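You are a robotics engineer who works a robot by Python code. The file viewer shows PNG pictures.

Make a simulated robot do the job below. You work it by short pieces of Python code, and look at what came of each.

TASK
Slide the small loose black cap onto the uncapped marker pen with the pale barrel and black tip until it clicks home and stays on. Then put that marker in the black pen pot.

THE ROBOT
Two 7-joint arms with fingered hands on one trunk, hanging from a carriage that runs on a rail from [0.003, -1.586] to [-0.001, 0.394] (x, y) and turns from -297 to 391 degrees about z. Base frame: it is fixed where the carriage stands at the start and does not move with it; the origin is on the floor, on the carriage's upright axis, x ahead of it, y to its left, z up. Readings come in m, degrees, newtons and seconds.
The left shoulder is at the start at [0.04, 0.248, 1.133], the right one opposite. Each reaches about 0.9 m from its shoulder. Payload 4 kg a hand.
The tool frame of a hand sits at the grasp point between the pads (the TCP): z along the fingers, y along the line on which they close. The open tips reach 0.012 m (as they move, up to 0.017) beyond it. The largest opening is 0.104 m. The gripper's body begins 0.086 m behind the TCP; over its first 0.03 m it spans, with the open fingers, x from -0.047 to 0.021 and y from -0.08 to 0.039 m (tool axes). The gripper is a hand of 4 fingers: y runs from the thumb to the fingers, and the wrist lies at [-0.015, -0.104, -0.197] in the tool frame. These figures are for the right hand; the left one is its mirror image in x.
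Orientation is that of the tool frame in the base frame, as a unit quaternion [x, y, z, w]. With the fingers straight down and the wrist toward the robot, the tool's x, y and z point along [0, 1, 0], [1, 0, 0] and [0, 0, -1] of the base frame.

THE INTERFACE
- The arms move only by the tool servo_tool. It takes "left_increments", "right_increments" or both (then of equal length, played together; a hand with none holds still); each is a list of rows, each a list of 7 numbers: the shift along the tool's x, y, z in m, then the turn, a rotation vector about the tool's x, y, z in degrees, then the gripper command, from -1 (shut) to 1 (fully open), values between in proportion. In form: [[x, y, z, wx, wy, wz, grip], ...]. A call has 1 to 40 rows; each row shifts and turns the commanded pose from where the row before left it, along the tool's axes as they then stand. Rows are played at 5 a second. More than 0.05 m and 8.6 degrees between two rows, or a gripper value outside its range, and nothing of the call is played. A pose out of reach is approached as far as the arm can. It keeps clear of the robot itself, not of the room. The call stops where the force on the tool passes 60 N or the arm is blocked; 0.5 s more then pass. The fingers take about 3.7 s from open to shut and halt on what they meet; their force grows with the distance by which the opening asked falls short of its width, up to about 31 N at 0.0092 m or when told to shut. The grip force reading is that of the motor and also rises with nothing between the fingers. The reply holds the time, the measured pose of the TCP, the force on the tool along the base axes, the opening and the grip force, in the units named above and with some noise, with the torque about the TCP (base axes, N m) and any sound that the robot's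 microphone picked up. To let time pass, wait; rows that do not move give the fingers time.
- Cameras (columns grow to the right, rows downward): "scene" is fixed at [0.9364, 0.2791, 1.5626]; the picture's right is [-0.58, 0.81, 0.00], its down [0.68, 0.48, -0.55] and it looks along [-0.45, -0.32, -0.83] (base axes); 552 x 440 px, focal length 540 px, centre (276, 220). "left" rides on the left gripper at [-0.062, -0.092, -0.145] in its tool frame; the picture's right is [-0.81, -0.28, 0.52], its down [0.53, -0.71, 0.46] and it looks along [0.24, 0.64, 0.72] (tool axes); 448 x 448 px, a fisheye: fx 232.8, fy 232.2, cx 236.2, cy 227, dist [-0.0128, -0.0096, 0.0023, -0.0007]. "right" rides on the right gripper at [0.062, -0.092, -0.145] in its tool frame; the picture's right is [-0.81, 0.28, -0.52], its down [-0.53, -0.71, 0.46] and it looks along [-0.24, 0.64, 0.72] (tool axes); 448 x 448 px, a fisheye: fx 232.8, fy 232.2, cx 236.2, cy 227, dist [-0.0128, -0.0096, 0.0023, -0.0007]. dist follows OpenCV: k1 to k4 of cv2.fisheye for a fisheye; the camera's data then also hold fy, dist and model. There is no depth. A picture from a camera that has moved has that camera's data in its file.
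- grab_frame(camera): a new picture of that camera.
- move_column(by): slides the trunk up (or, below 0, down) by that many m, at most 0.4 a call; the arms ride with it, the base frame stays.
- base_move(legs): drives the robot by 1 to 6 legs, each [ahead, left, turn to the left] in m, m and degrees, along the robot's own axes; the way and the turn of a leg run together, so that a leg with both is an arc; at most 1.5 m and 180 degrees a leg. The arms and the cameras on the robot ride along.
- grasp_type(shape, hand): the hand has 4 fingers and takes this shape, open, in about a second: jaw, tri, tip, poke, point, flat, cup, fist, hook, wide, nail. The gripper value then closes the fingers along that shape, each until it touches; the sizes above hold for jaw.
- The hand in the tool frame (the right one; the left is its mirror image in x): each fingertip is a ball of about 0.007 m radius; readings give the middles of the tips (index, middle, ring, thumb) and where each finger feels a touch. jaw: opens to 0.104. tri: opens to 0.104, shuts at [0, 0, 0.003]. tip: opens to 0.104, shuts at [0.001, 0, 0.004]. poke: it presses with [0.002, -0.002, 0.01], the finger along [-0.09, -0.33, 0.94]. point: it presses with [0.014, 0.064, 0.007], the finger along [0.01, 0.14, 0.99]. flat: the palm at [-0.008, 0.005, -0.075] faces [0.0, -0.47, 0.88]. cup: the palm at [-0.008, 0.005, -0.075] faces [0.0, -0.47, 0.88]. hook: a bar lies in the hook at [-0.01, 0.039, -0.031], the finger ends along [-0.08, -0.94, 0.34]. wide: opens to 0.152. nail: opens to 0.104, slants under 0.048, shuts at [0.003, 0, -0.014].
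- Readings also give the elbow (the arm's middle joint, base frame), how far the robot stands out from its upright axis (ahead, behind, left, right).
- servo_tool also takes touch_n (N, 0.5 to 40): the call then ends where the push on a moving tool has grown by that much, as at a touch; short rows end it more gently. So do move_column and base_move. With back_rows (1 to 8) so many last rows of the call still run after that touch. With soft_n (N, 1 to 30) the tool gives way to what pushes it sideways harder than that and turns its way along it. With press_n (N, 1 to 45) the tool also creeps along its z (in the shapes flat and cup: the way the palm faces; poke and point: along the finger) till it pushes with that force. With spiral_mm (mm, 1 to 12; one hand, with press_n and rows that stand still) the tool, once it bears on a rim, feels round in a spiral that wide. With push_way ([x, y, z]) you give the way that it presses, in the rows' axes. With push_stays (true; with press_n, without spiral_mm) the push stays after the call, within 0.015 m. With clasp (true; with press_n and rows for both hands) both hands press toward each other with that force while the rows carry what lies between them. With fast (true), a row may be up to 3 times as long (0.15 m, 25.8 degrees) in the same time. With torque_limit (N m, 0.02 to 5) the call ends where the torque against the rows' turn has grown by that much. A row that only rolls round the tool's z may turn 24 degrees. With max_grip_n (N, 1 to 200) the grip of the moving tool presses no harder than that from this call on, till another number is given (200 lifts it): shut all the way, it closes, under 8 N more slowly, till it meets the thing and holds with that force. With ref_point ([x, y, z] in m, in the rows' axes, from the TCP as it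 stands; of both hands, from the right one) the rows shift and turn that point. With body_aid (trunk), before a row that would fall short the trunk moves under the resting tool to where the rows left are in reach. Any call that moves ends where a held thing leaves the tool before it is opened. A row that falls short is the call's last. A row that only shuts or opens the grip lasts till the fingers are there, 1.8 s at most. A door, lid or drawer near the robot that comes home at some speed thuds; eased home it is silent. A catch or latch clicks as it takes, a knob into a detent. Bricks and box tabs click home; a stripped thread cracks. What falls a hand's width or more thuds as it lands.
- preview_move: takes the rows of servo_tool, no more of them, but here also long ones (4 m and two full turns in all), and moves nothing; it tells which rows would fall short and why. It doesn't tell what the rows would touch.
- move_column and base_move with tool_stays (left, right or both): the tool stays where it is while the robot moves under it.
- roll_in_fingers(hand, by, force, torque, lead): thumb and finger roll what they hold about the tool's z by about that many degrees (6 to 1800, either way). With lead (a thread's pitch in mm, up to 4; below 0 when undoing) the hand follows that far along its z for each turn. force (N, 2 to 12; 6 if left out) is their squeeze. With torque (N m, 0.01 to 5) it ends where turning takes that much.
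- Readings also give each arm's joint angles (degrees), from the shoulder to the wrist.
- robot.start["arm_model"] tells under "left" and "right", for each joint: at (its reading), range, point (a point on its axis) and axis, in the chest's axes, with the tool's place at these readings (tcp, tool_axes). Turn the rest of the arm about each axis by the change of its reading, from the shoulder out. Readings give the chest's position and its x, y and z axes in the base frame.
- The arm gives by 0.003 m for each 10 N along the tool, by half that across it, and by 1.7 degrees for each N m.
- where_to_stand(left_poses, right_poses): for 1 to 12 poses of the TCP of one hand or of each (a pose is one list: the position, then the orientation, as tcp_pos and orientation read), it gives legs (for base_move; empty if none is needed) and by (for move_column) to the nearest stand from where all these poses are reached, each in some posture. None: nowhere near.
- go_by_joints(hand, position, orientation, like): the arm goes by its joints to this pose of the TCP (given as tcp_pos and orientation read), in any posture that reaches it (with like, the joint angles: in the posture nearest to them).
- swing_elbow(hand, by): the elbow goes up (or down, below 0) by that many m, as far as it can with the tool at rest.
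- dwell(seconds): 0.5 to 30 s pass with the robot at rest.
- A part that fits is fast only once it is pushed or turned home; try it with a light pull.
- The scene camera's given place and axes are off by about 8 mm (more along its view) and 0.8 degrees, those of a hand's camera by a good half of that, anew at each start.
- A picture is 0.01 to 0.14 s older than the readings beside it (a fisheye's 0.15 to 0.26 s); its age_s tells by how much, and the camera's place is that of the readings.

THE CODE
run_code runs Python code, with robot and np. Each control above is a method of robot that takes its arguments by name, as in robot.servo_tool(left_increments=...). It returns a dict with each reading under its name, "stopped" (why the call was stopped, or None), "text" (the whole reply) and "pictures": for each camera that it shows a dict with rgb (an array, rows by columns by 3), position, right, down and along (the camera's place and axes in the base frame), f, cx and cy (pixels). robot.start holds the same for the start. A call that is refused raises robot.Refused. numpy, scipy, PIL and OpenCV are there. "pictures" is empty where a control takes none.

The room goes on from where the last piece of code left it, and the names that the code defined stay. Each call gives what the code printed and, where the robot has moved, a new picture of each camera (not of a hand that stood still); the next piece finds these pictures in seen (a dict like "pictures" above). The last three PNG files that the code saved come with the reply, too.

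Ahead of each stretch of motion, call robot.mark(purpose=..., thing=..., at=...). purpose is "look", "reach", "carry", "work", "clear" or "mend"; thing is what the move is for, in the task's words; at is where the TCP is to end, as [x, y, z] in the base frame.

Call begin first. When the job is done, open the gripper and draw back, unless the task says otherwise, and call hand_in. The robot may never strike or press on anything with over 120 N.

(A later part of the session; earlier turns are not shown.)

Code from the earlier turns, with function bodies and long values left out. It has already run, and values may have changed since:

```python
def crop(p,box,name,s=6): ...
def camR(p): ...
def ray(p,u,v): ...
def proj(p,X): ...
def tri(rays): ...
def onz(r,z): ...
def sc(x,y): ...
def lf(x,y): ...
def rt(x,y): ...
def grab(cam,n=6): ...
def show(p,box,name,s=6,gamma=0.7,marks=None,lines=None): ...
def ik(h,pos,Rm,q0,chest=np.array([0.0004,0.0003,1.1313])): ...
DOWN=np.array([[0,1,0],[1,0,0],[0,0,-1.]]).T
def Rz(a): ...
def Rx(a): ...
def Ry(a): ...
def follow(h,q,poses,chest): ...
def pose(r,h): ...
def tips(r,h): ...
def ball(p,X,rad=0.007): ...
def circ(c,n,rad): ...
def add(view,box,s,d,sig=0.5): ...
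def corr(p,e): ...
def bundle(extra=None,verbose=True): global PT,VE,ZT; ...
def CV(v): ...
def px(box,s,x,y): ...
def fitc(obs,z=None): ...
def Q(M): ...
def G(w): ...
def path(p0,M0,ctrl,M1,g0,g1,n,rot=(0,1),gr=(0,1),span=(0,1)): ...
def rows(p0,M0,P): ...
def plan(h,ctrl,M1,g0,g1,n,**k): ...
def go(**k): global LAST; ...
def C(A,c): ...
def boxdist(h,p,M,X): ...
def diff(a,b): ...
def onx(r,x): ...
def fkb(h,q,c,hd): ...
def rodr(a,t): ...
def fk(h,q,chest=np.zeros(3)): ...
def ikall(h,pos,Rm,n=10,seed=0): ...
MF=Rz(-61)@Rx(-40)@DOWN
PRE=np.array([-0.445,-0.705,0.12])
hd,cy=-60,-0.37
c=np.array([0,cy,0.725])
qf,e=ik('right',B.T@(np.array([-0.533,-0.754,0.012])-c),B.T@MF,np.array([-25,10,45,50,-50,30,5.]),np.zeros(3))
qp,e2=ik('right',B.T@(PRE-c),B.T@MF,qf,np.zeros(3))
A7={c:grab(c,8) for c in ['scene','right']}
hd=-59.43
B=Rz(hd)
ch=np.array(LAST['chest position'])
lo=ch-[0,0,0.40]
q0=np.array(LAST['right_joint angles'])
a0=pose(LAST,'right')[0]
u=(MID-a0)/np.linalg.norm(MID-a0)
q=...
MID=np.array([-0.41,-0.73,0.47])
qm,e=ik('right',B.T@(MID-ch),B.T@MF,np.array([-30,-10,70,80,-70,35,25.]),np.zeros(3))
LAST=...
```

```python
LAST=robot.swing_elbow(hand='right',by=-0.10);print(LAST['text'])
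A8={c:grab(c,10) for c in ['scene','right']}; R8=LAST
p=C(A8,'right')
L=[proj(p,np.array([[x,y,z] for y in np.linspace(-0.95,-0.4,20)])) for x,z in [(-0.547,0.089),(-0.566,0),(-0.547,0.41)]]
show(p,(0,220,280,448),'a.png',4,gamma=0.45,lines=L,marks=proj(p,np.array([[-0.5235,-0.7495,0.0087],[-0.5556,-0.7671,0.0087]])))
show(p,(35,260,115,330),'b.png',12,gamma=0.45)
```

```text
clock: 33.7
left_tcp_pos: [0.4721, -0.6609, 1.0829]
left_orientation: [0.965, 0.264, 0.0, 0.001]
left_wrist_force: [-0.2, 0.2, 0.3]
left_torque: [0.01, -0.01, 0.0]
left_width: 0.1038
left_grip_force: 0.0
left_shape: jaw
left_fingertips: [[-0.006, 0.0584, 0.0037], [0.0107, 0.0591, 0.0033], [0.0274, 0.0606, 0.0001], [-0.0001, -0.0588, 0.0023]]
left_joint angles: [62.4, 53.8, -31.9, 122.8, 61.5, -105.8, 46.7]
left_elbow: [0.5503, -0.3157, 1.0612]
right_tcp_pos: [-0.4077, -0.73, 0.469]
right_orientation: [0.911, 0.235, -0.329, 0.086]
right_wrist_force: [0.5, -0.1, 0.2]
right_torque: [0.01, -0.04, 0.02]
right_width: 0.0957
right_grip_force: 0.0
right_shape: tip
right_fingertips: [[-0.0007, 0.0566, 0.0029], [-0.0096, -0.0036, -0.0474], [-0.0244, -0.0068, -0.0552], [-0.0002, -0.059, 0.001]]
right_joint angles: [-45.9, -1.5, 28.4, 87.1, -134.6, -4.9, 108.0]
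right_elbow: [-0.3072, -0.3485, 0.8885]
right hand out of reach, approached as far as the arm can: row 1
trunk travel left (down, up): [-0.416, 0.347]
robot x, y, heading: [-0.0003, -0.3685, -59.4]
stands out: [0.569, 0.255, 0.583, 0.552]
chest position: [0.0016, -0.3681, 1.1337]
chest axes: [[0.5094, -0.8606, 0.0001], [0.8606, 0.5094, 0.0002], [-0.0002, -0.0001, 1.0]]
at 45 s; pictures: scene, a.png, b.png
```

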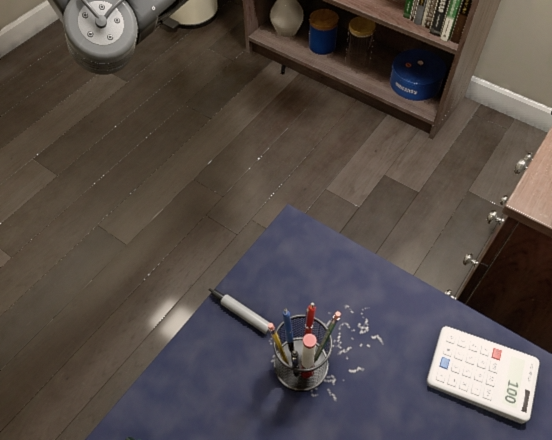

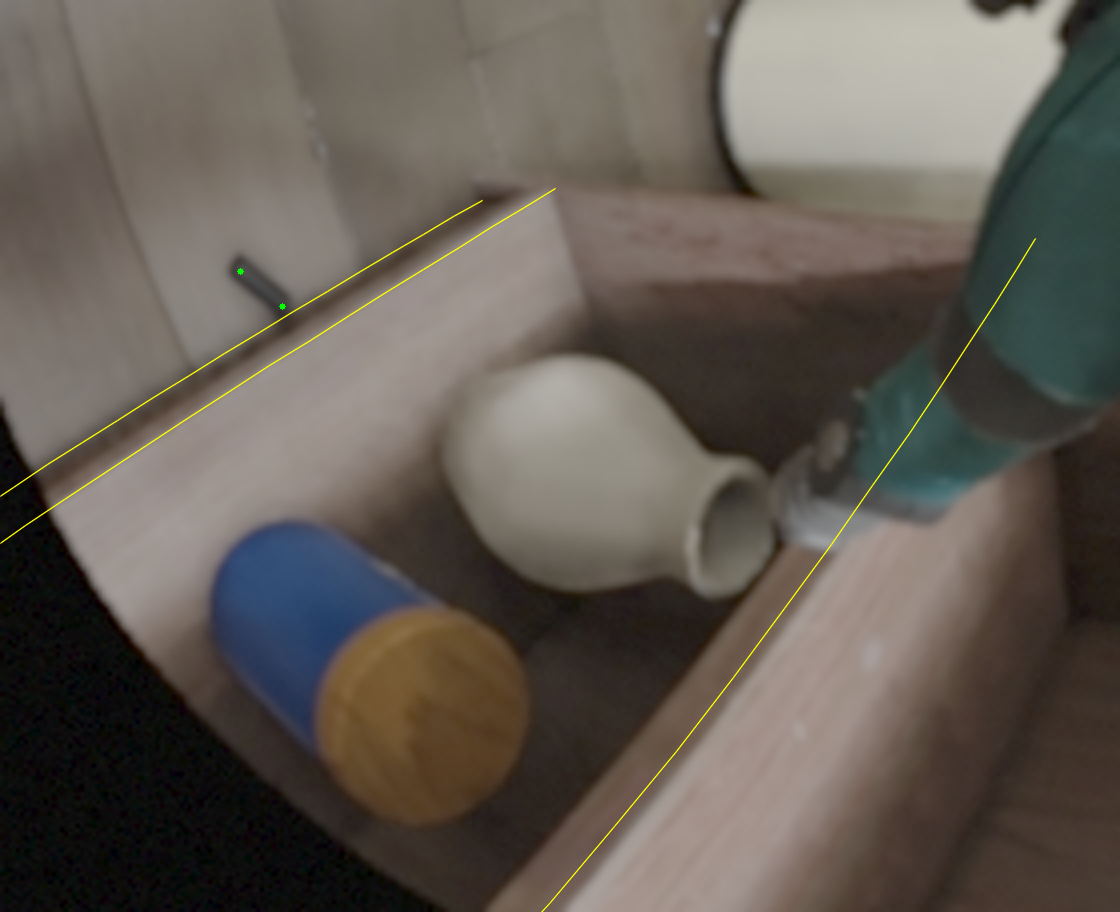

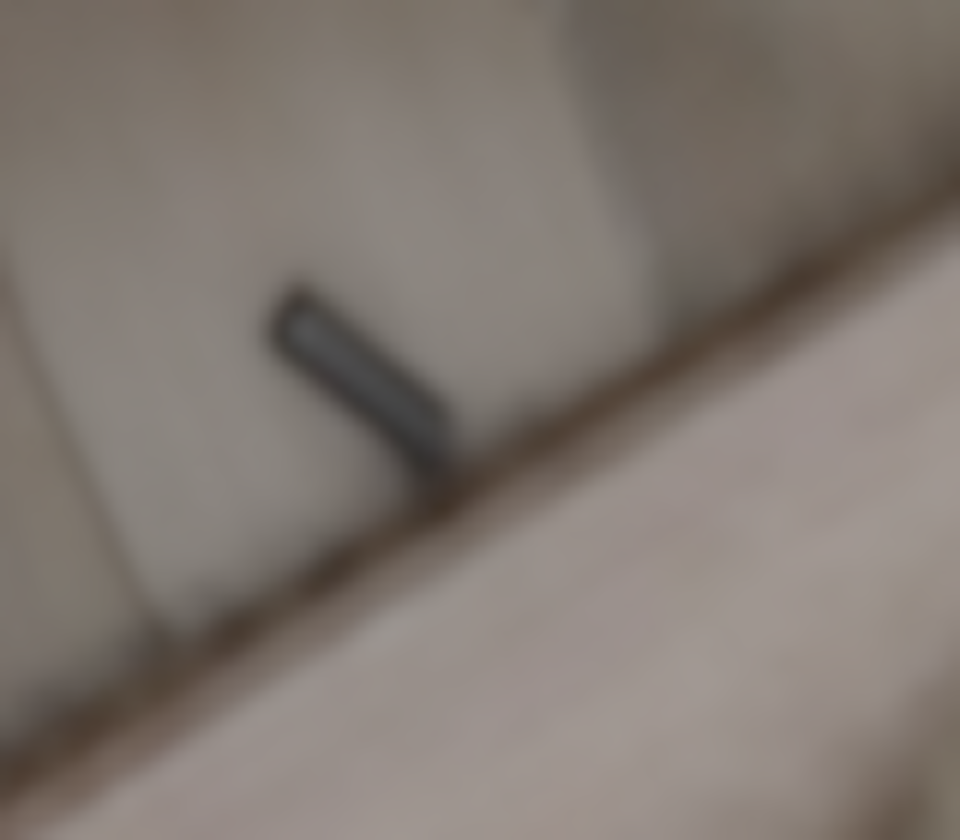

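```python
LAST=robot.move_column(by=-0.395);print(LAST['text'])
A9={c:grab(c,8) for c in ['scene','right']}; R9=LAST
p=C(A9,'right')
L=[proj(p,np.array([[x,y,z] for y in np.linspace(-0.95,-0.55,20)])) for x,z in [(-0.547,0.089),(-0.566,0),(-0.547,0.07)]]
mk=proj(p,np.array([[-0.5235,-0.7495,0.0087],[-0.5556,-0.7671,0.0087]]));print(mk)
show(p,(0,0,448,448),'a.png',2,gamma=0.45,lines=L,marks=mk)
u,v=mk.mean(0).astype(int);bx=(u-45,v-45,u+45,min(448,v+45));print(bx)
show(p,bx,'b.png',10,gamma=0.45)
```

```text
clock: 52.7
left_tcp_pos: [0.472, -0.6632, 0.6886]
left_orientation: [0.965, 0.264, 0.0, 0.001]
left_wrist_force: [0.1, 0.5, -0.1]
left_torque: [0.03, -0.01, 0.01]
left_width: 0.1038
left_grip_force: 0.0
left_shape: jaw
left_fingertips: [[-0.006, 0.0584, 0.0037], [0.0107, 0.0591, 0.0033], [0.0274, 0.0606, 0.0001], [-0.0001, -0.0588, 0.0023]]
left_joint angles: [62.4, 53.6, -31.8, 122.8, 61.4, -105.9, 46.6]
left_elbow: [0.55, -0.3149, 0.6673]
right_tcp_pos: [-0.4108, -0.7303, 0.0745]
right_orientation: [0.911, 0.235, -0.329, 0.085]
right_wrist_force: [-1.1, -0.4, -0.3]
right_torque: [-0.02, 0.01, 0.02]
right_width: 0.0957
right_grip_force: 0.0
right_shape: tip
right_fingertips: [[-0.0007, 0.0566, 0.0029], [-0.0096, -0.0036, -0.0474], [-0.0244, -0.0068, -0.0552], [-0.0002, -0.059, 0.001]]
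right_joint angles: [-46.0, -1.6, 28.6, 87.3, -135.2, -4.8, 108.6]
right_elbow: [-0.3074, -0.3494, 0.4942]
trunk travel left (down, up): [-0.021, 0.742]
robot x, y, heading: [-0.0002, -0.3686, -59.4]
stands out: [0.569, 0.256, 0.583, 0.553]
chest position: [0.0003, -0.3677, 0.7379]
chest axes: [[0.5094, -0.8606, 0.0], [0.8606, 0.5094, 0.0], [0.0, 0.0, 1.0]]
[[199.8388 340.8782]
 [211.5595 349.5048]]
(np.int64(160), np.int64(300), np.int64(250), np.int64(390))
at 62 s; pictures: scene, right, left, a.png, b.png
```

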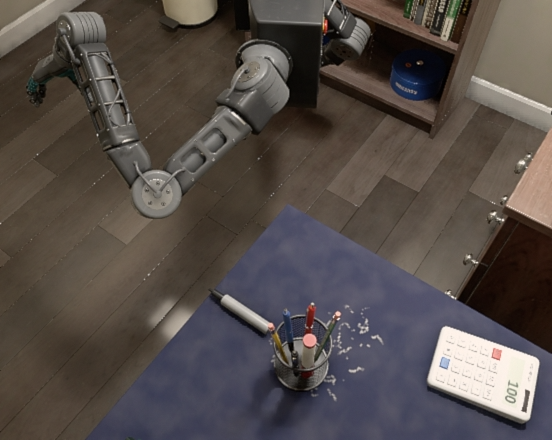

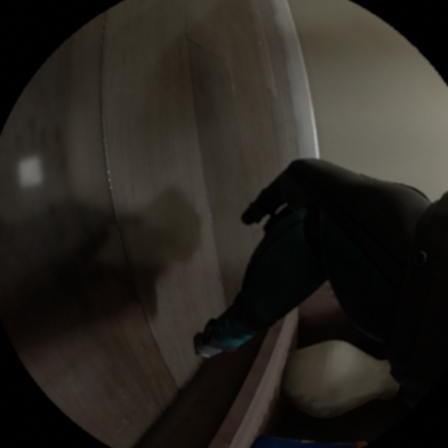

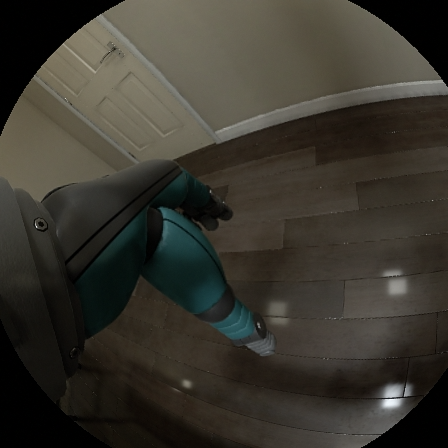

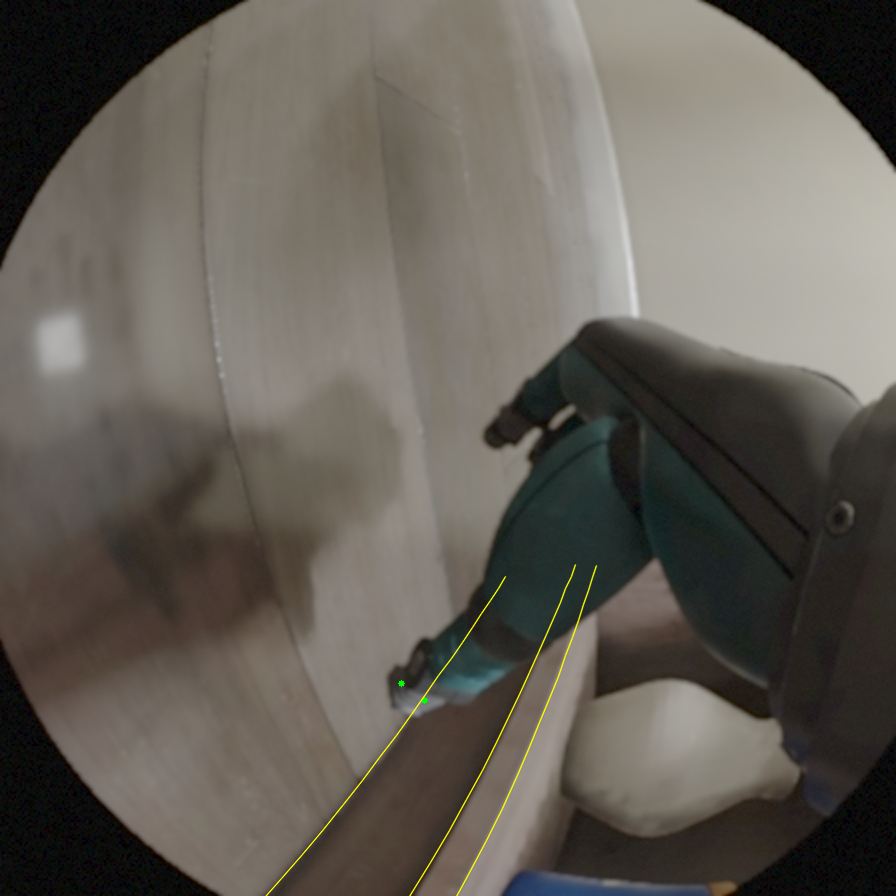

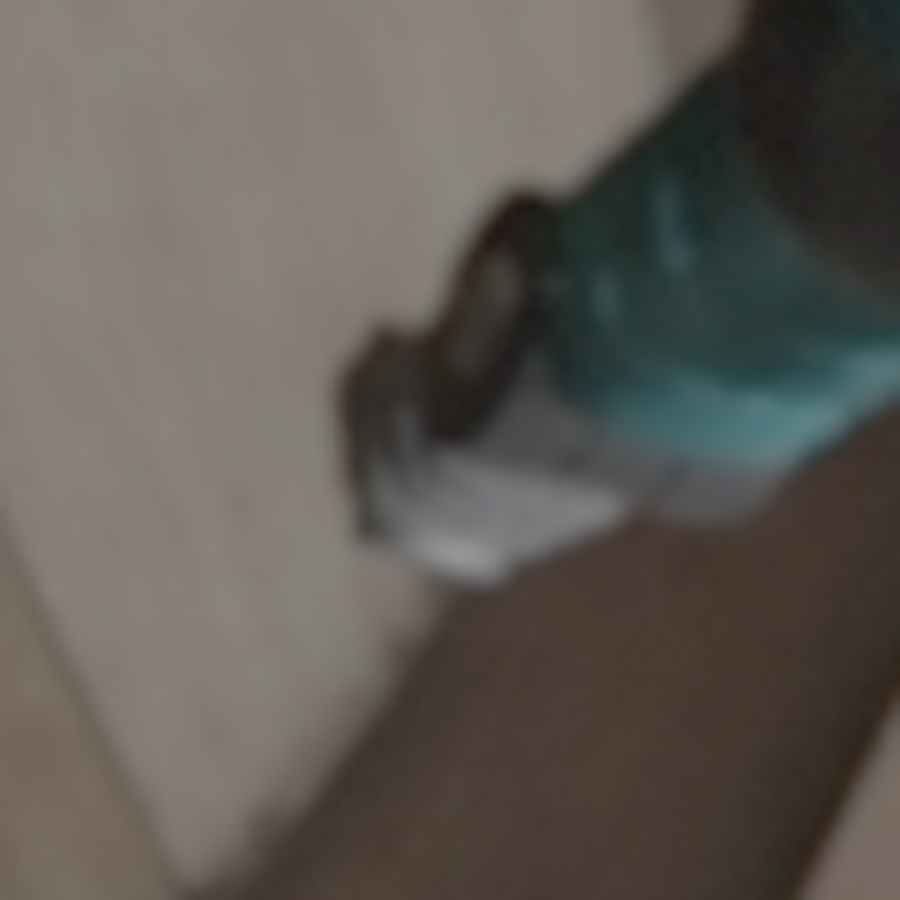

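```python
p=C(A8,'right')
e1=onz(ray(p,*px((35,260),12,288,310)),.0087);e2=onz(ray(p,*px((35,260),12,432,432)),.0087);print(e1,e2,np.linalg.norm(e1-e2),np.degrees(np.arctan2(*(e1-e2)[[1,0]])))
rr=plan('right',[[-0.487,-0.731,0.042]],MF,1,G(0.042),9)
print(robot.preview_move(right_increments=rr)['text'])
go(right_increments=rr)
A10={c:grab(c,8) for c in ['right']}; R10=LAST
p=C(A10,'right')
mk=proj(p,np.array([e1,e2]));print(mk)
show(p,(140,220,280,360),'b.png',7,gamma=0.45,marks=mk,lines=[ball(p,X) for X in tips(LAST,'right')])
```

```text
[-0.5183 -0.7486  0.0087] [-0.5553 -0.7691  0.0087] 0.04224541940393055 28.887621329717796
every row is in reach
right fingertips at the last pose, as now bent (base frame): [[-0.46, -0.782, 0.04], [-0.468, -0.716, 0.084], [-0.475, -0.717, 0.101], [-0.516, -0.68, 0.042]]
clock: 66.8
left_tcp_pos: [0.4721, -0.6631, 0.6881]
left_orientation: [0.965, 0.264, 0.0, 0.001]
left_wrist_force: [-0.4, 0.1, 0.6]
left_torque: [0.01, -0.02, 0.02]
left_width: 0.1038
left_grip_force: 0.0
left_shape: jaw
left_fingertips: [[-0.006, 0.0584, 0.0037], [0.0107, 0.0591, 0.0033], [0.0274, 0.0606, 0.0001], [-0.0001, -0.0588, 0.0023]]
left_joint angles: [62.4, 53.7, -31.8, 122.8, 61.4, -105.9, 46.6]
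left_elbow: [0.5488, -0.3149, 0.6654]
right_tcp_pos: [-0.4865, -0.7321, 0.0425]
right_orientation: [0.909, 0.233, -0.333, 0.087]
right_wrist_force: [0.0, 0.4, -0.7]
right_torque: [-0.05, 0.0, -0.02]
right_width: 0.0434
right_grip_force: 2.3
right_shape: tip
right_fingertips: [[-0.0003, 0.0278, 0.0046], [-0.0096, -0.0036, -0.0474], [-0.0244, -0.0068, -0.0552], [0.0001, -0.0301, 0.0029]]
right_joint angles: [-46.2, 16.7, 17.3, 69.4, -129.7, -18.1, 121.9]
right_elbow: [-0.3832, -0.4048, 0.5045]
right joints allow a turn about the tool's z of: [340.0, -300.0]
trunk travel left (down, up): [-0.021, 0.742]
robot x, y, heading: [-0.0003, -0.3686, -59.4]
stands out: [0.569, 0.228, 0.583, 0.619]
chest position: [0.0004, -0.3676, 0.7379]
chest axes: [[0.5094, -0.8606, 0.0], [0.8606, 0.5094, 0.0001], [-0.0001, -0.0001, 1.0]]
[[210.8893 286.8524]
 [225.3599 306.6172]]
at 67 s; pictures: scene, right, b.png
```

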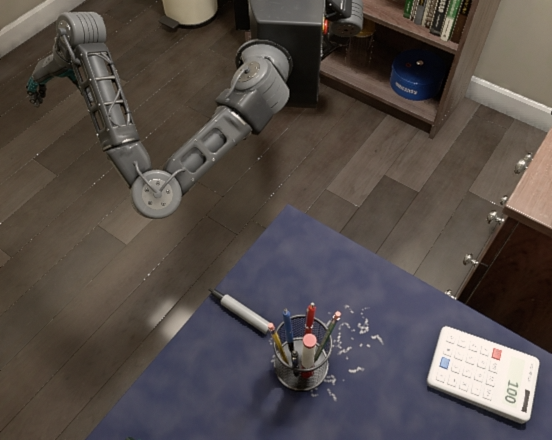

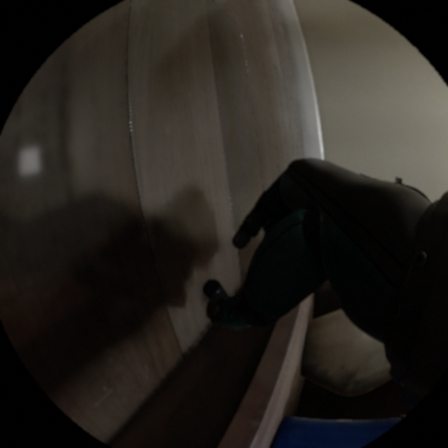

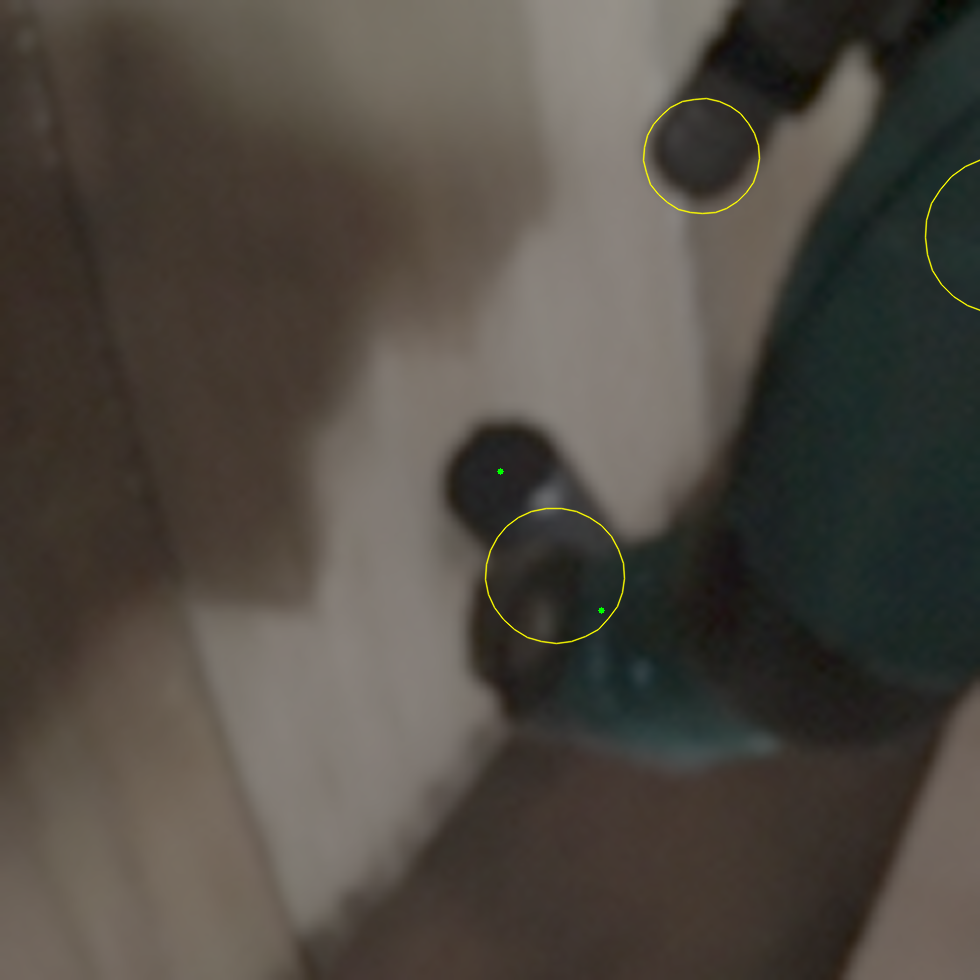

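```python
def stretch(p,box,name,s,lo,hi,lines=None):
    q=dict(p);q['rgb']=np.clip((np.array(p['rgb'],float)-lo)/(hi-lo),0,1)*255
    return show(q,box,name,s,gamma=0.8,lines=lines)
A10={'right':grab('right',30)}
p=C(A10,'right')
print(np.round(p['rgb'][278:298,202:222].mean(2)).astype(int))
stretch(p,(190,265,245,320),'a.png',16,0,30)
stretch(A7['scene'],(273,58,295,80),'b.png',36,0,110)
print(np.round(A7['scene']['rgb'][63:77,278:288].mean(2)).astype(int))
```

```text
[[47 47 47 47 46 45 43 42 41 43 44 44 46 49 53 56 58 59 58 57]
 [47 47 47 46 43 39 34 31 30 30 30 29 32 38 45 50 55 57 58 57]
 [47 47 46 44 37 29 21 16 14 14 14 13 15 21 29 36 46 53 56 57]
 [47 46 45 40 30 18  8  5  4  4  4  4  4  7 12 20 32 44 52 56]
 [46 44 40 32 21 10  3  3  3  3  3  3  3  3  4  8 19 33 46 54]
 [45 40 32 21 10  4  3  3  3  3  3  3  3  4  3  3  9 23 38 49]
 [43 35 23 11  4  3  3  3  3  3  3  3  4  3  3  3  4 14 28 42]
 [39 29 15  5  3  3  3  3  3  3  3  3  4  3  3  3  4  8 19 32]
 [35 22  9  3  3  3  3  3  3  3  3  4  3  4  3  3  4  7 13 23]
 [32 17  5  3  3  3  3  3  3  3  3  4  4  3  4  4  6 10 12 16]
 [30 14  4  3  3  3  3  3  3  3  3  3  3  3  3  5  9 13 14 13]
 [28 13  4  3  3  3  3  3  3  3  3  3  3  4  6 12 18 19 16 13]
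 [28 14  4  3  3  3  3  3  3  3  3  4  3  5 14 25 29 25 17 12]
 [30 16  5  3  3  3  3  3  3  3  3  3  4 10 21 32 35 27 16 11]
 [32 20  8  3  3  3  3  3  3  3  4  4  5 11 20 28 29 22 14 11]
 [35 25 15  6  3  3  3  3  3  3  4  4  6 10 14 18 18 14 11 11]
 [36 29 20 12  6  4  3  3  3  4  4  5  6  8  9 10 10 10 10 11]
 [36 30 25 19 11  6  3  3  3  4  4  5  6  7  8  8  9 10 10 10]
 [36 31 27 24 18 11  6  4  3  4  4  5  6  7  8  8  9  9  9  9]
 [36 31 28 26 23 17 11  6  4  4  4  5  6  8  8  8  8  7  7  7]]
[[62 40 29 22 21 22 22 22 22 22]
 [70 68 64 41 21 20 24 23 23 22]
 [68 72 72 55 21 11 12 17 23 23]
 [69 72 74 47 16 11  8 15 26 25]
 [70 74 77 40 13 13 10 28 48 41]
 [73 77 80 38 12 13 15 42 50 48]
 [76 79 78 32 11 12 21 55 57 53]
 [76 76 71 28 14 18 23 57 60 57]
 [74 74 69 26 17 30 26 60 61 59]
 [74 77 65 21  1  7 27 65 64 64]
 [75 72 52 27  6 14 40 68 69 70]
 [75 74 73 67 44 51 65 72 73 73]
 [75 75 75 76 74 76 76 74 73 72]
 [76 75 74 74 75 76 76 74 72 70]]
at 67 s; pictures: a.png, b.png
```

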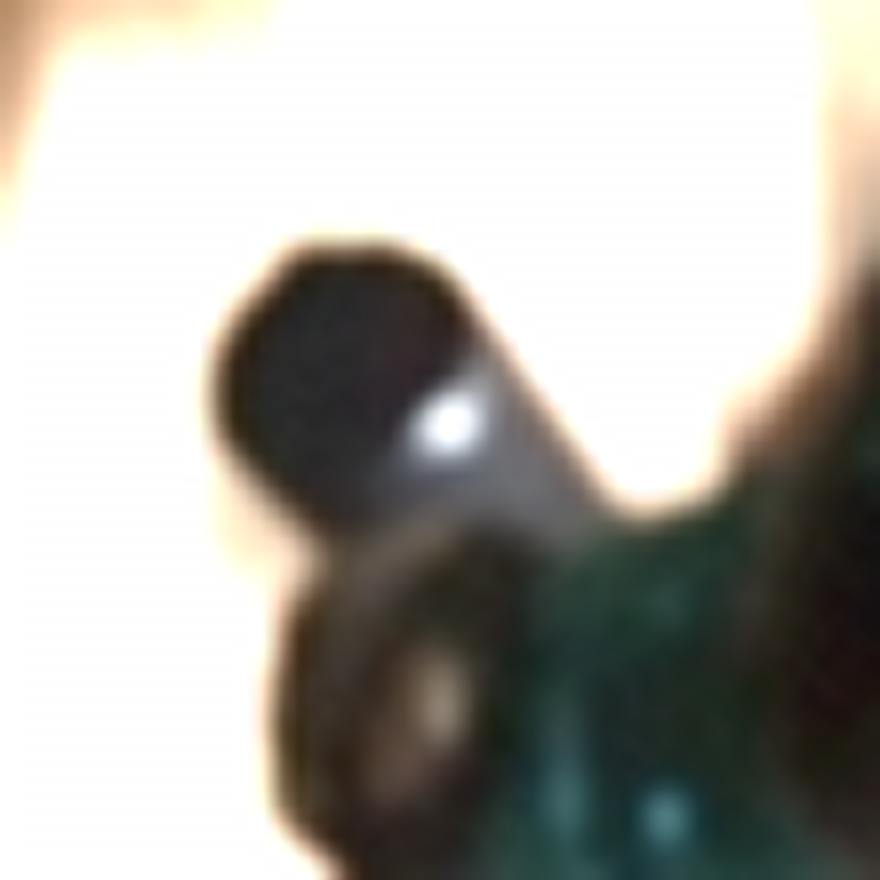

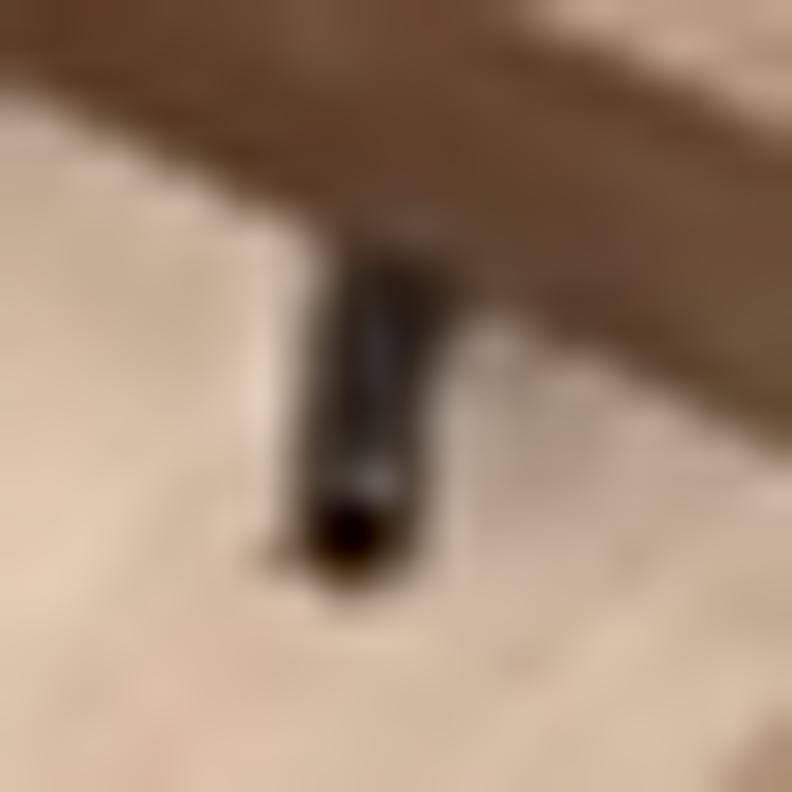

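```python
e1b=onz(ray(p,211.1,288.5),.0087);print(e1b,e1)
a=np.array([np.cos(np.radians(29)),np.sin(np.radians(29)),0])
MF=Rz(-61)@Rx(-46)@DOWN
gp=(e1+e1b)/2-0.016*a
tg=gp-0.0035*MF[:,2];print(tg)
rr=plan('right',[tg+0.006*a+[0,0,0.022],tg],MF,G(0.042),G(0.038),8)
go(right_increments=rr,touch_n=3)
A11={c:grab(c,10) for c in ['right']}; R11=LAST
p=C(A11,'right')
print(tips(LAST,'right'))
stretch(p,(180,215,290,335),'a.png',8,0,60,lines=[ball(p,X) for X in tips(LAST,'right')]+[proj(p,circ((e1+e1b)/2-s*a,a,.0087)) for s in [0,0.042]])
stretch(p,(180,215,290,335),'b.png',8,0,30)
```

```text
[-0.5201 -0.7485  0.0087] [-0.5183 -0.7486  0.0087]
[-0.531  -0.7551  0.0111]
clock: 70.0
left_tcp_pos: [0.472, -0.6631, 0.6881]
left_orientation: [0.965, 0.264, 0.0, 0.001]
left_wrist_force: [0.0, -0.3, 0.3]
left_torque: [0.0, -0.02, 0.0]
left_width: 0.1038
left_grip_force: 0.0
left_shape: jaw
left_fingertips: [[-0.006, 0.0584, 0.0037], [0.0107, 0.0591, 0.0033], [0.0274, 0.0606, 0.0001], [-0.0001, -0.0588, 0.0023]]
left_joint angles: [62.4, 53.7, -31.8, 122.8, 61.4, -105.9, 46.6]
left_elbow: [0.5488, -0.3149, 0.6654]
right_tcp_pos: [-0.531, -0.756, 0.0112]
right_orientation: [0.89, 0.233, -0.378, 0.099]
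right_wrist_force: [0.9, -0.8, 0.4]
right_torque: [0.01, -0.03, -0.01]
right_width: 0.0393
right_grip_force: 0.0
right_shape: tip
right_fingertips: [[0.0, 0.026, 0.0046], [-0.0096, -0.0036, -0.0474], [-0.0244, -0.0068, -0.0552], [-0.0002, -0.0271, 0.0038]]
right_joint angles: [-34.4, 23.7, 8.3, 46.9, -131.9, -29.7, 128.6]
right_elbow: [-0.3812, -0.4747, 0.4784]
right joints allow a turn about the tool's z of: [50.0, -200.0]
trunk travel left (down, up): [-0.021, 0.742]
robot x, y, heading: [-0.0002, -0.3685, -59.4]
stands out: [0.568, 0.167, 0.583, 0.669]
chest position: [0.0003, -0.3676, 0.7379]
chest axes: [[0.5094, -0.8606, 0.0], [0.8606, 0.5094, 0.0], [0.0, -0.0001, 1.0]]
[[-0.5211 -0.7803  0.008 ]
 [-0.5088 -0.7394  0.051 ]
 [-0.5145 -0.7389  0.0671]
 [-0.5468 -0.7338  0.0087]]
at 70 s; pictures: scene, right, a.png, b.png
```

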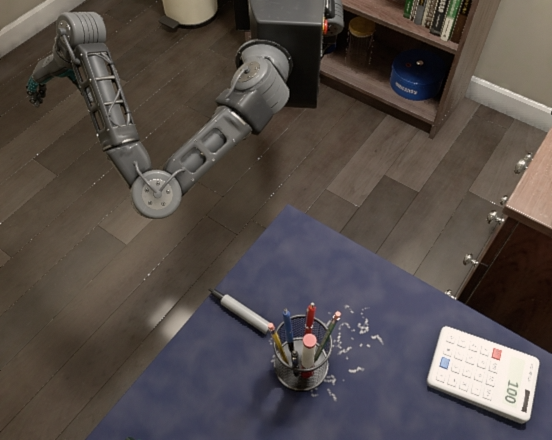

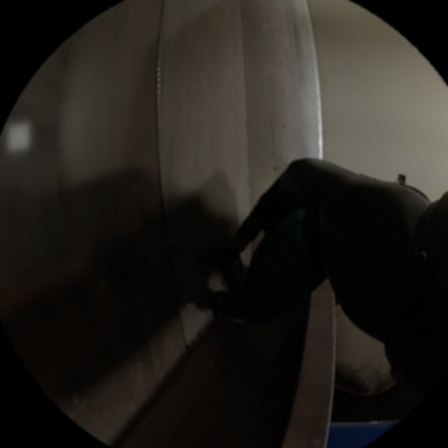

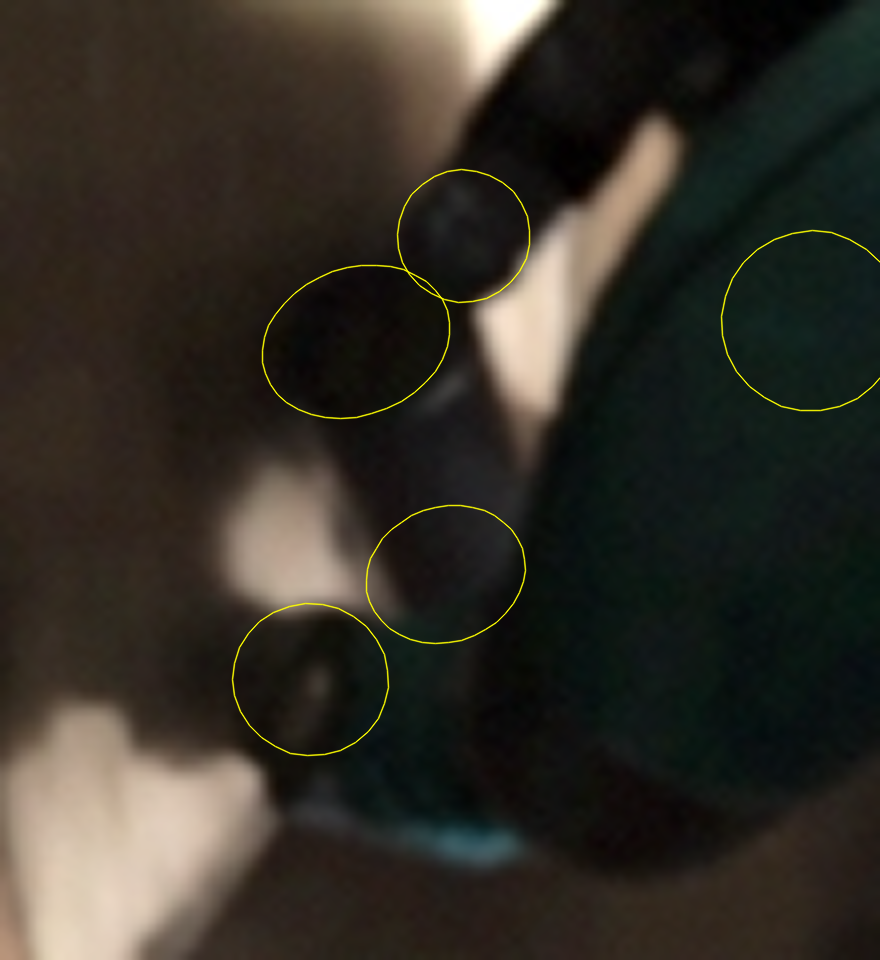

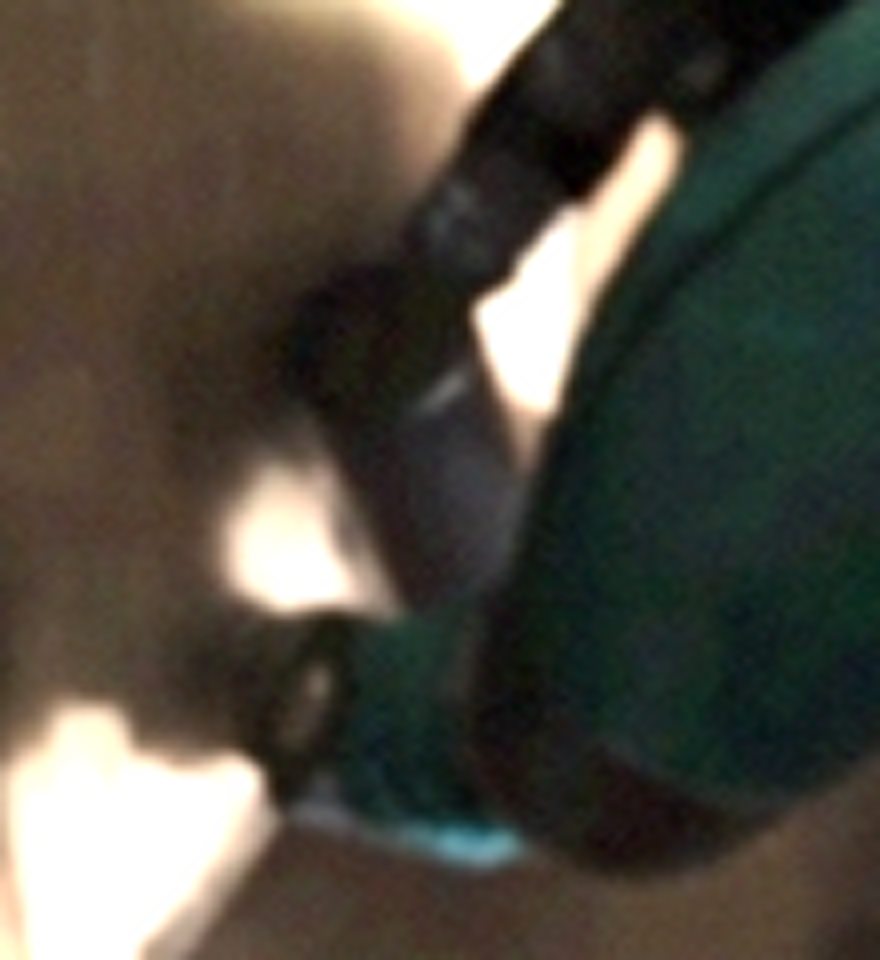

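```python
M=pose(LAST,'right')[1];d=M.T@[0,0,0.0009]
go(right_increments=[list(map(float,d))+[0,0,0,G(0.03)]]+[[0,0,0,0,0,0,-1]]*3,max_grip_n=5)
A12={c:grab(c,10) for c in ['right']}; R12=LAST
p=C(A12,'right')
print(tips(LAST,'right'))
stretch(p,(180,215,290,335),'a.png',8,0,40,lines=[ball(p,X) for X in tips(LAST,'right')])
```

```text
clock: 72.5
left_tcp_pos: [0.4721, -0.6631, 0.6881]
left_orientation: [0.965, 0.264, 0.0, 0.001]
left_wrist_force: [0.5, 0.1, -0.7]
left_mean force: [0.27, 0.14, 0.04]
left_torque: [0.01, -0.03, 0.03]
left_width: 0.1038
left_grip_force: 0.1
left_shape: jaw
left_fingertips: [[-0.006, 0.0584, 0.0037], [0.0107, 0.0591, 0.0033], [0.0274, 0.0606, 0.0001], [-0.0001, -0.0588, 0.0023]]
left_joint angles: [62.4, 53.7, -31.8, 122.8, 61.4, -105.9, 46.6]
left_elbow: [0.5488, -0.3149, 0.6654]
right_tcp_pos: [-0.5304, -0.7543, 0.0116]
right_orientation: [0.891, 0.232, -0.378, 0.099]
right_wrist_force: [0.9, 0.5, 1.3]
right_mean force: [-0.19, 0.06, -0.15]
right_torque: [-0.01, -0.01, -0.02]
right_width: 0.0165
right_grip_force: 5.4
right_shape: tip
right_fingertips: [[0.0011, 0.0135, 0.0038], [-0.0083, -0.0029, -0.0549], [-0.0249, -0.0071, -0.0631], [0.0005, -0.0161, 0.003]]
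right_touch: [[0.0009, 0.0077, 0.0041], -, -, [0.001, -0.0099, 0.0024]]
right_joint angles: [-34.8, 23.7, 8.5, 47.3, -131.8, -29.6, 128.5]
right_elbow: [-0.381, -0.4748, 0.4766]
right joints allow a turn about the tool's z of: [50.0, -200.0]
trunk travel left (down, up): [-0.021, 0.742]
robot x, y, heading: [-0.0003, -0.3686, -59.4]
stands out: [0.569, 0.169, 0.583, 0.669]
chest position: [0.0004, -0.3676, 0.7379]
chest axes: [[0.5094, -0.8606, 0.0], [0.8606, 0.5094, 0.0], [0.0, 0.0, 1.0]]
[[-0.5255 -0.767   0.0082]
 [-0.5024 -0.7353  0.0557]
 [-0.5094 -0.7343  0.0733]
 [-0.5398 -0.7411  0.0091]]
at 72 s; pictures: scene, right, a.png
```

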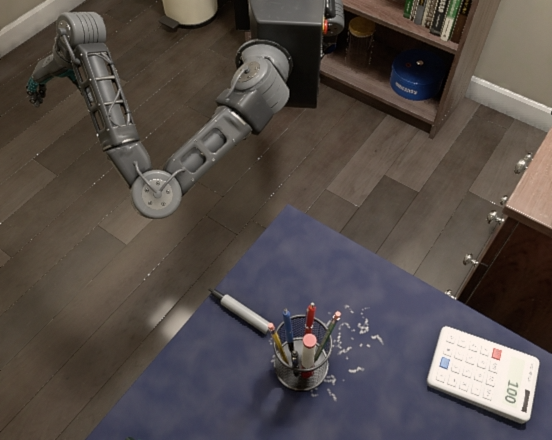

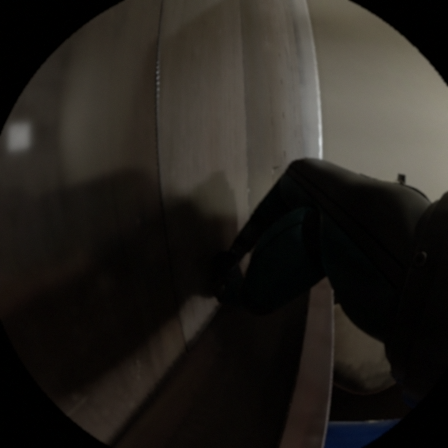

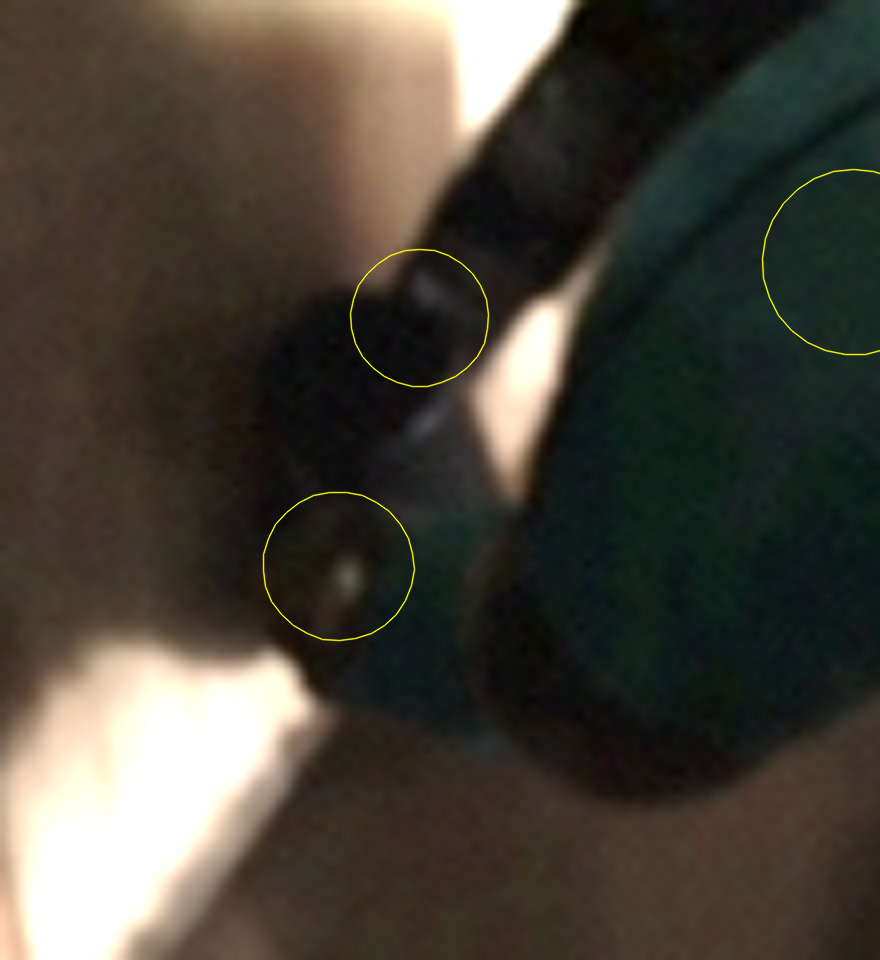

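```python
p0=pose(LAST,'right')[0]
robot.mark(purpose="mend",thing="small loose black cap (bring it back to the table)",at=[-0.40,-0.74,0.06])
rr=plan('right',[p0+0.015*a+[0,0,0.025],[-0.40,-0.74,0.06]],None,-1,-1,12)
go(right_increments=rr)
A13={c:grab(c,10) for c in ['right']}; R13=LAST
p=C(A13,'right')
stretch(p,(180,215,290,335),'a.png',8,0,50,lines=[ball(p,X) for X in tips(LAST,'right')])
```

```text
clock: 75.3
left_tcp_pos: [0.472, -0.6632, 0.6881]
left_orientation: [0.965, 0.264, 0.0, 0.001]
left_wrist_force: [0.0, -0.8, -0.7]
left_torque: [0.02, 0.01, 0.02]
left_width: 0.1038
left_grip_force: 0.0
left_shape: jaw
left_fingertips: [[-0.006, 0.0584, 0.0037], [0.0107, 0.0591, 0.0033], [0.0274, 0.0606, 0.0001], [-0.0001, -0.0588, 0.0023]]
left_joint angles: [62.4, 53.7, -31.8, 122.8, 61.4, -105.9, 46.6]
left_elbow: [0.5488, -0.3149, 0.6654]
right_tcp_pos: [-0.4004, -0.7405, 0.0604]
right_orientation: [0.89, 0.232, -0.38, 0.098]
right_wrist_force: [0.7, 0.5, -1.0]
right_torque: [-0.03, -0.06, 0.02]
right_width: 0.0164
right_grip_force: 4.7
right_shape: tip
right_fingertips: [[0.0011, 0.0135, 0.0038], [-0.0072, -0.0023, -0.0569], [-0.0245, -0.0045, -0.0634], [0.0005, -0.0161, 0.003]]
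right_touch: [[0.0014, 0.0074, 0.0043], -, -, [0.0011, -0.011, 0.0034]]
right_joint angles: [-42.0, -1.8, 26.2, 81.7, -128.9, -12.9, 96.5]
right_elbow: [-0.2963, -0.3629, 0.4795]
right joints allow a turn about the tool's z of: [140.0, -310.0]
trunk travel left (down, up): [-0.021, 0.742]
robot x, y, heading: [-0.0002, -0.3685, -59.4]
stands out: [0.569, 0.237, 0.583, 0.55]
chest position: [0.0002, -0.3677, 0.7379]
chest axes: [[0.5094, -0.8606, 0.0], [0.8606, 0.5094, -0.0001], [0.0001, 0.0, 1.0]]
at 75 s; pictures: scene, right, a.png
```

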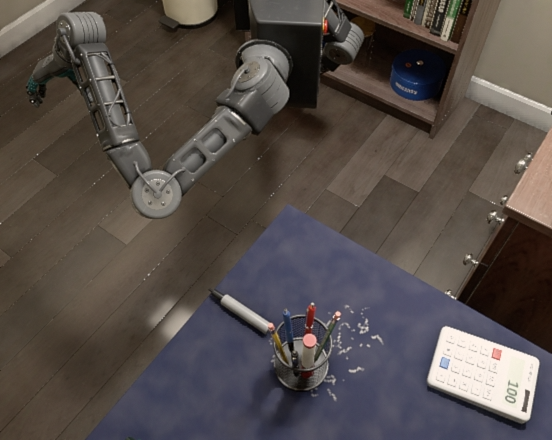

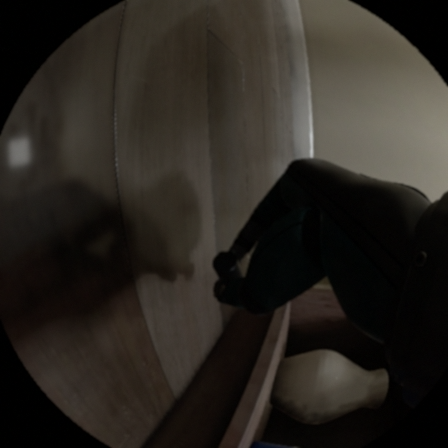

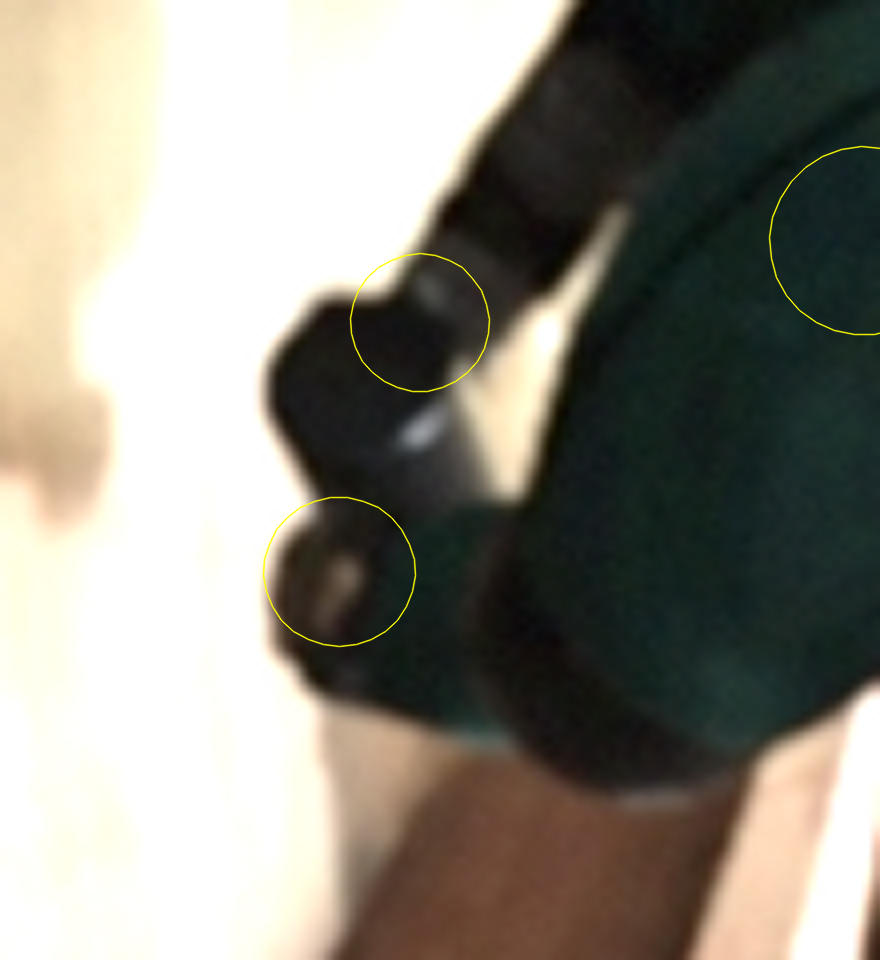

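```python
def brief(r,hs=('right',)):
    for l in r['text'].split('\n'):
        if any(l.startswith(h) for h in ['left_','right_']) and not any(l.startswith(h) for h in hs): continue
        if l.startswith('chest axes') or 'shape' in l: continue
        print(l)
def go(**k):
    global LAST
    LAST=robot.servo_tool(**k);brief(LAST,('left','right'));return LAST
robot.mark(purpose="mend",thing="small loose black cap (bring it back to the table)",at=[0.55,-0.16,1.0])
LAST=robot.move_column(by=0.40);brief(LAST)
if not LAST['stopped']:
    LAST=robot.base_move(legs=[[0,0,59.4]]);brief(LAST)
```

```text
clock: 80.8
right_tcp_pos: [-0.4004, -0.7399, 0.4609]
right_orientation: [0.891, 0.232, -0.378, 0.098]
right_wrist_force: [-0.4, 0.2, -0.3]
right_torque: [0.01, 0.01, 0.01]
right_width: 0.0167
right_grip_force: 4.3
right_fingertips: [[0.0012, 0.0134, 0.0038], [-0.0072, -0.0023, -0.0569], [-0.0245, -0.0045, -0.0634], [0.0004, -0.0154, 0.0032]]
right_touch: [[0.0015, 0.0086, 0.0042], -, -, [0.0009, -0.0095, 0.0038]]
right_joint angles: [-42.1, -1.5, 25.7, 81.6, -128.1, -13.3, 96.1]
right_elbow: [-0.2966, -0.3629, 0.8783]
trunk travel left (down, up): [-0.421, 0.342]
robot x, y, heading: [-0.0003, -0.3686, -59.4]
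stands out: [0.568, 0.238, 0.583, 0.549]
chest position: [0.0009, -0.3678, 1.1396]
clock: 83.8
right_tcp_pos: [0.1327, -0.8981, 0.4612]
right_orientation: [0.649, 0.653, -0.275, 0.277]
right_wrist_force: [-0.3, -0.6, 0.1]
right_torque: [-0.01, 0.0, -0.01]
right_width: 0.0176
right_grip_force: 4.5
right_fingertips: [[0.0012, 0.013, 0.0037], [-0.0072, -0.0023, -0.0569], [-0.0245, -0.0045, -0.0634], [0.0001, -0.0154, 0.0021]]
right_touch: [[0.0013, 0.009, 0.0034], -, -, [0.0008, -0.0098, 0.0033]]
right_joint angles: [-42.1, -1.7, 25.9, 81.7, -128.1, -13.1, 95.9]
right_elbow: [-0.1517, -0.6254, 0.878]
trunk travel left (down, up): [-0.42, 0.343]
robot x, y, heading: [-0.0025, -0.3681, 2.0]
stands out: [0.568, 0.238, 0.583, 0.548]
chest position: [0.001, -0.3677, 1.1396]
at 84 s; pictures: scene, right, left
```

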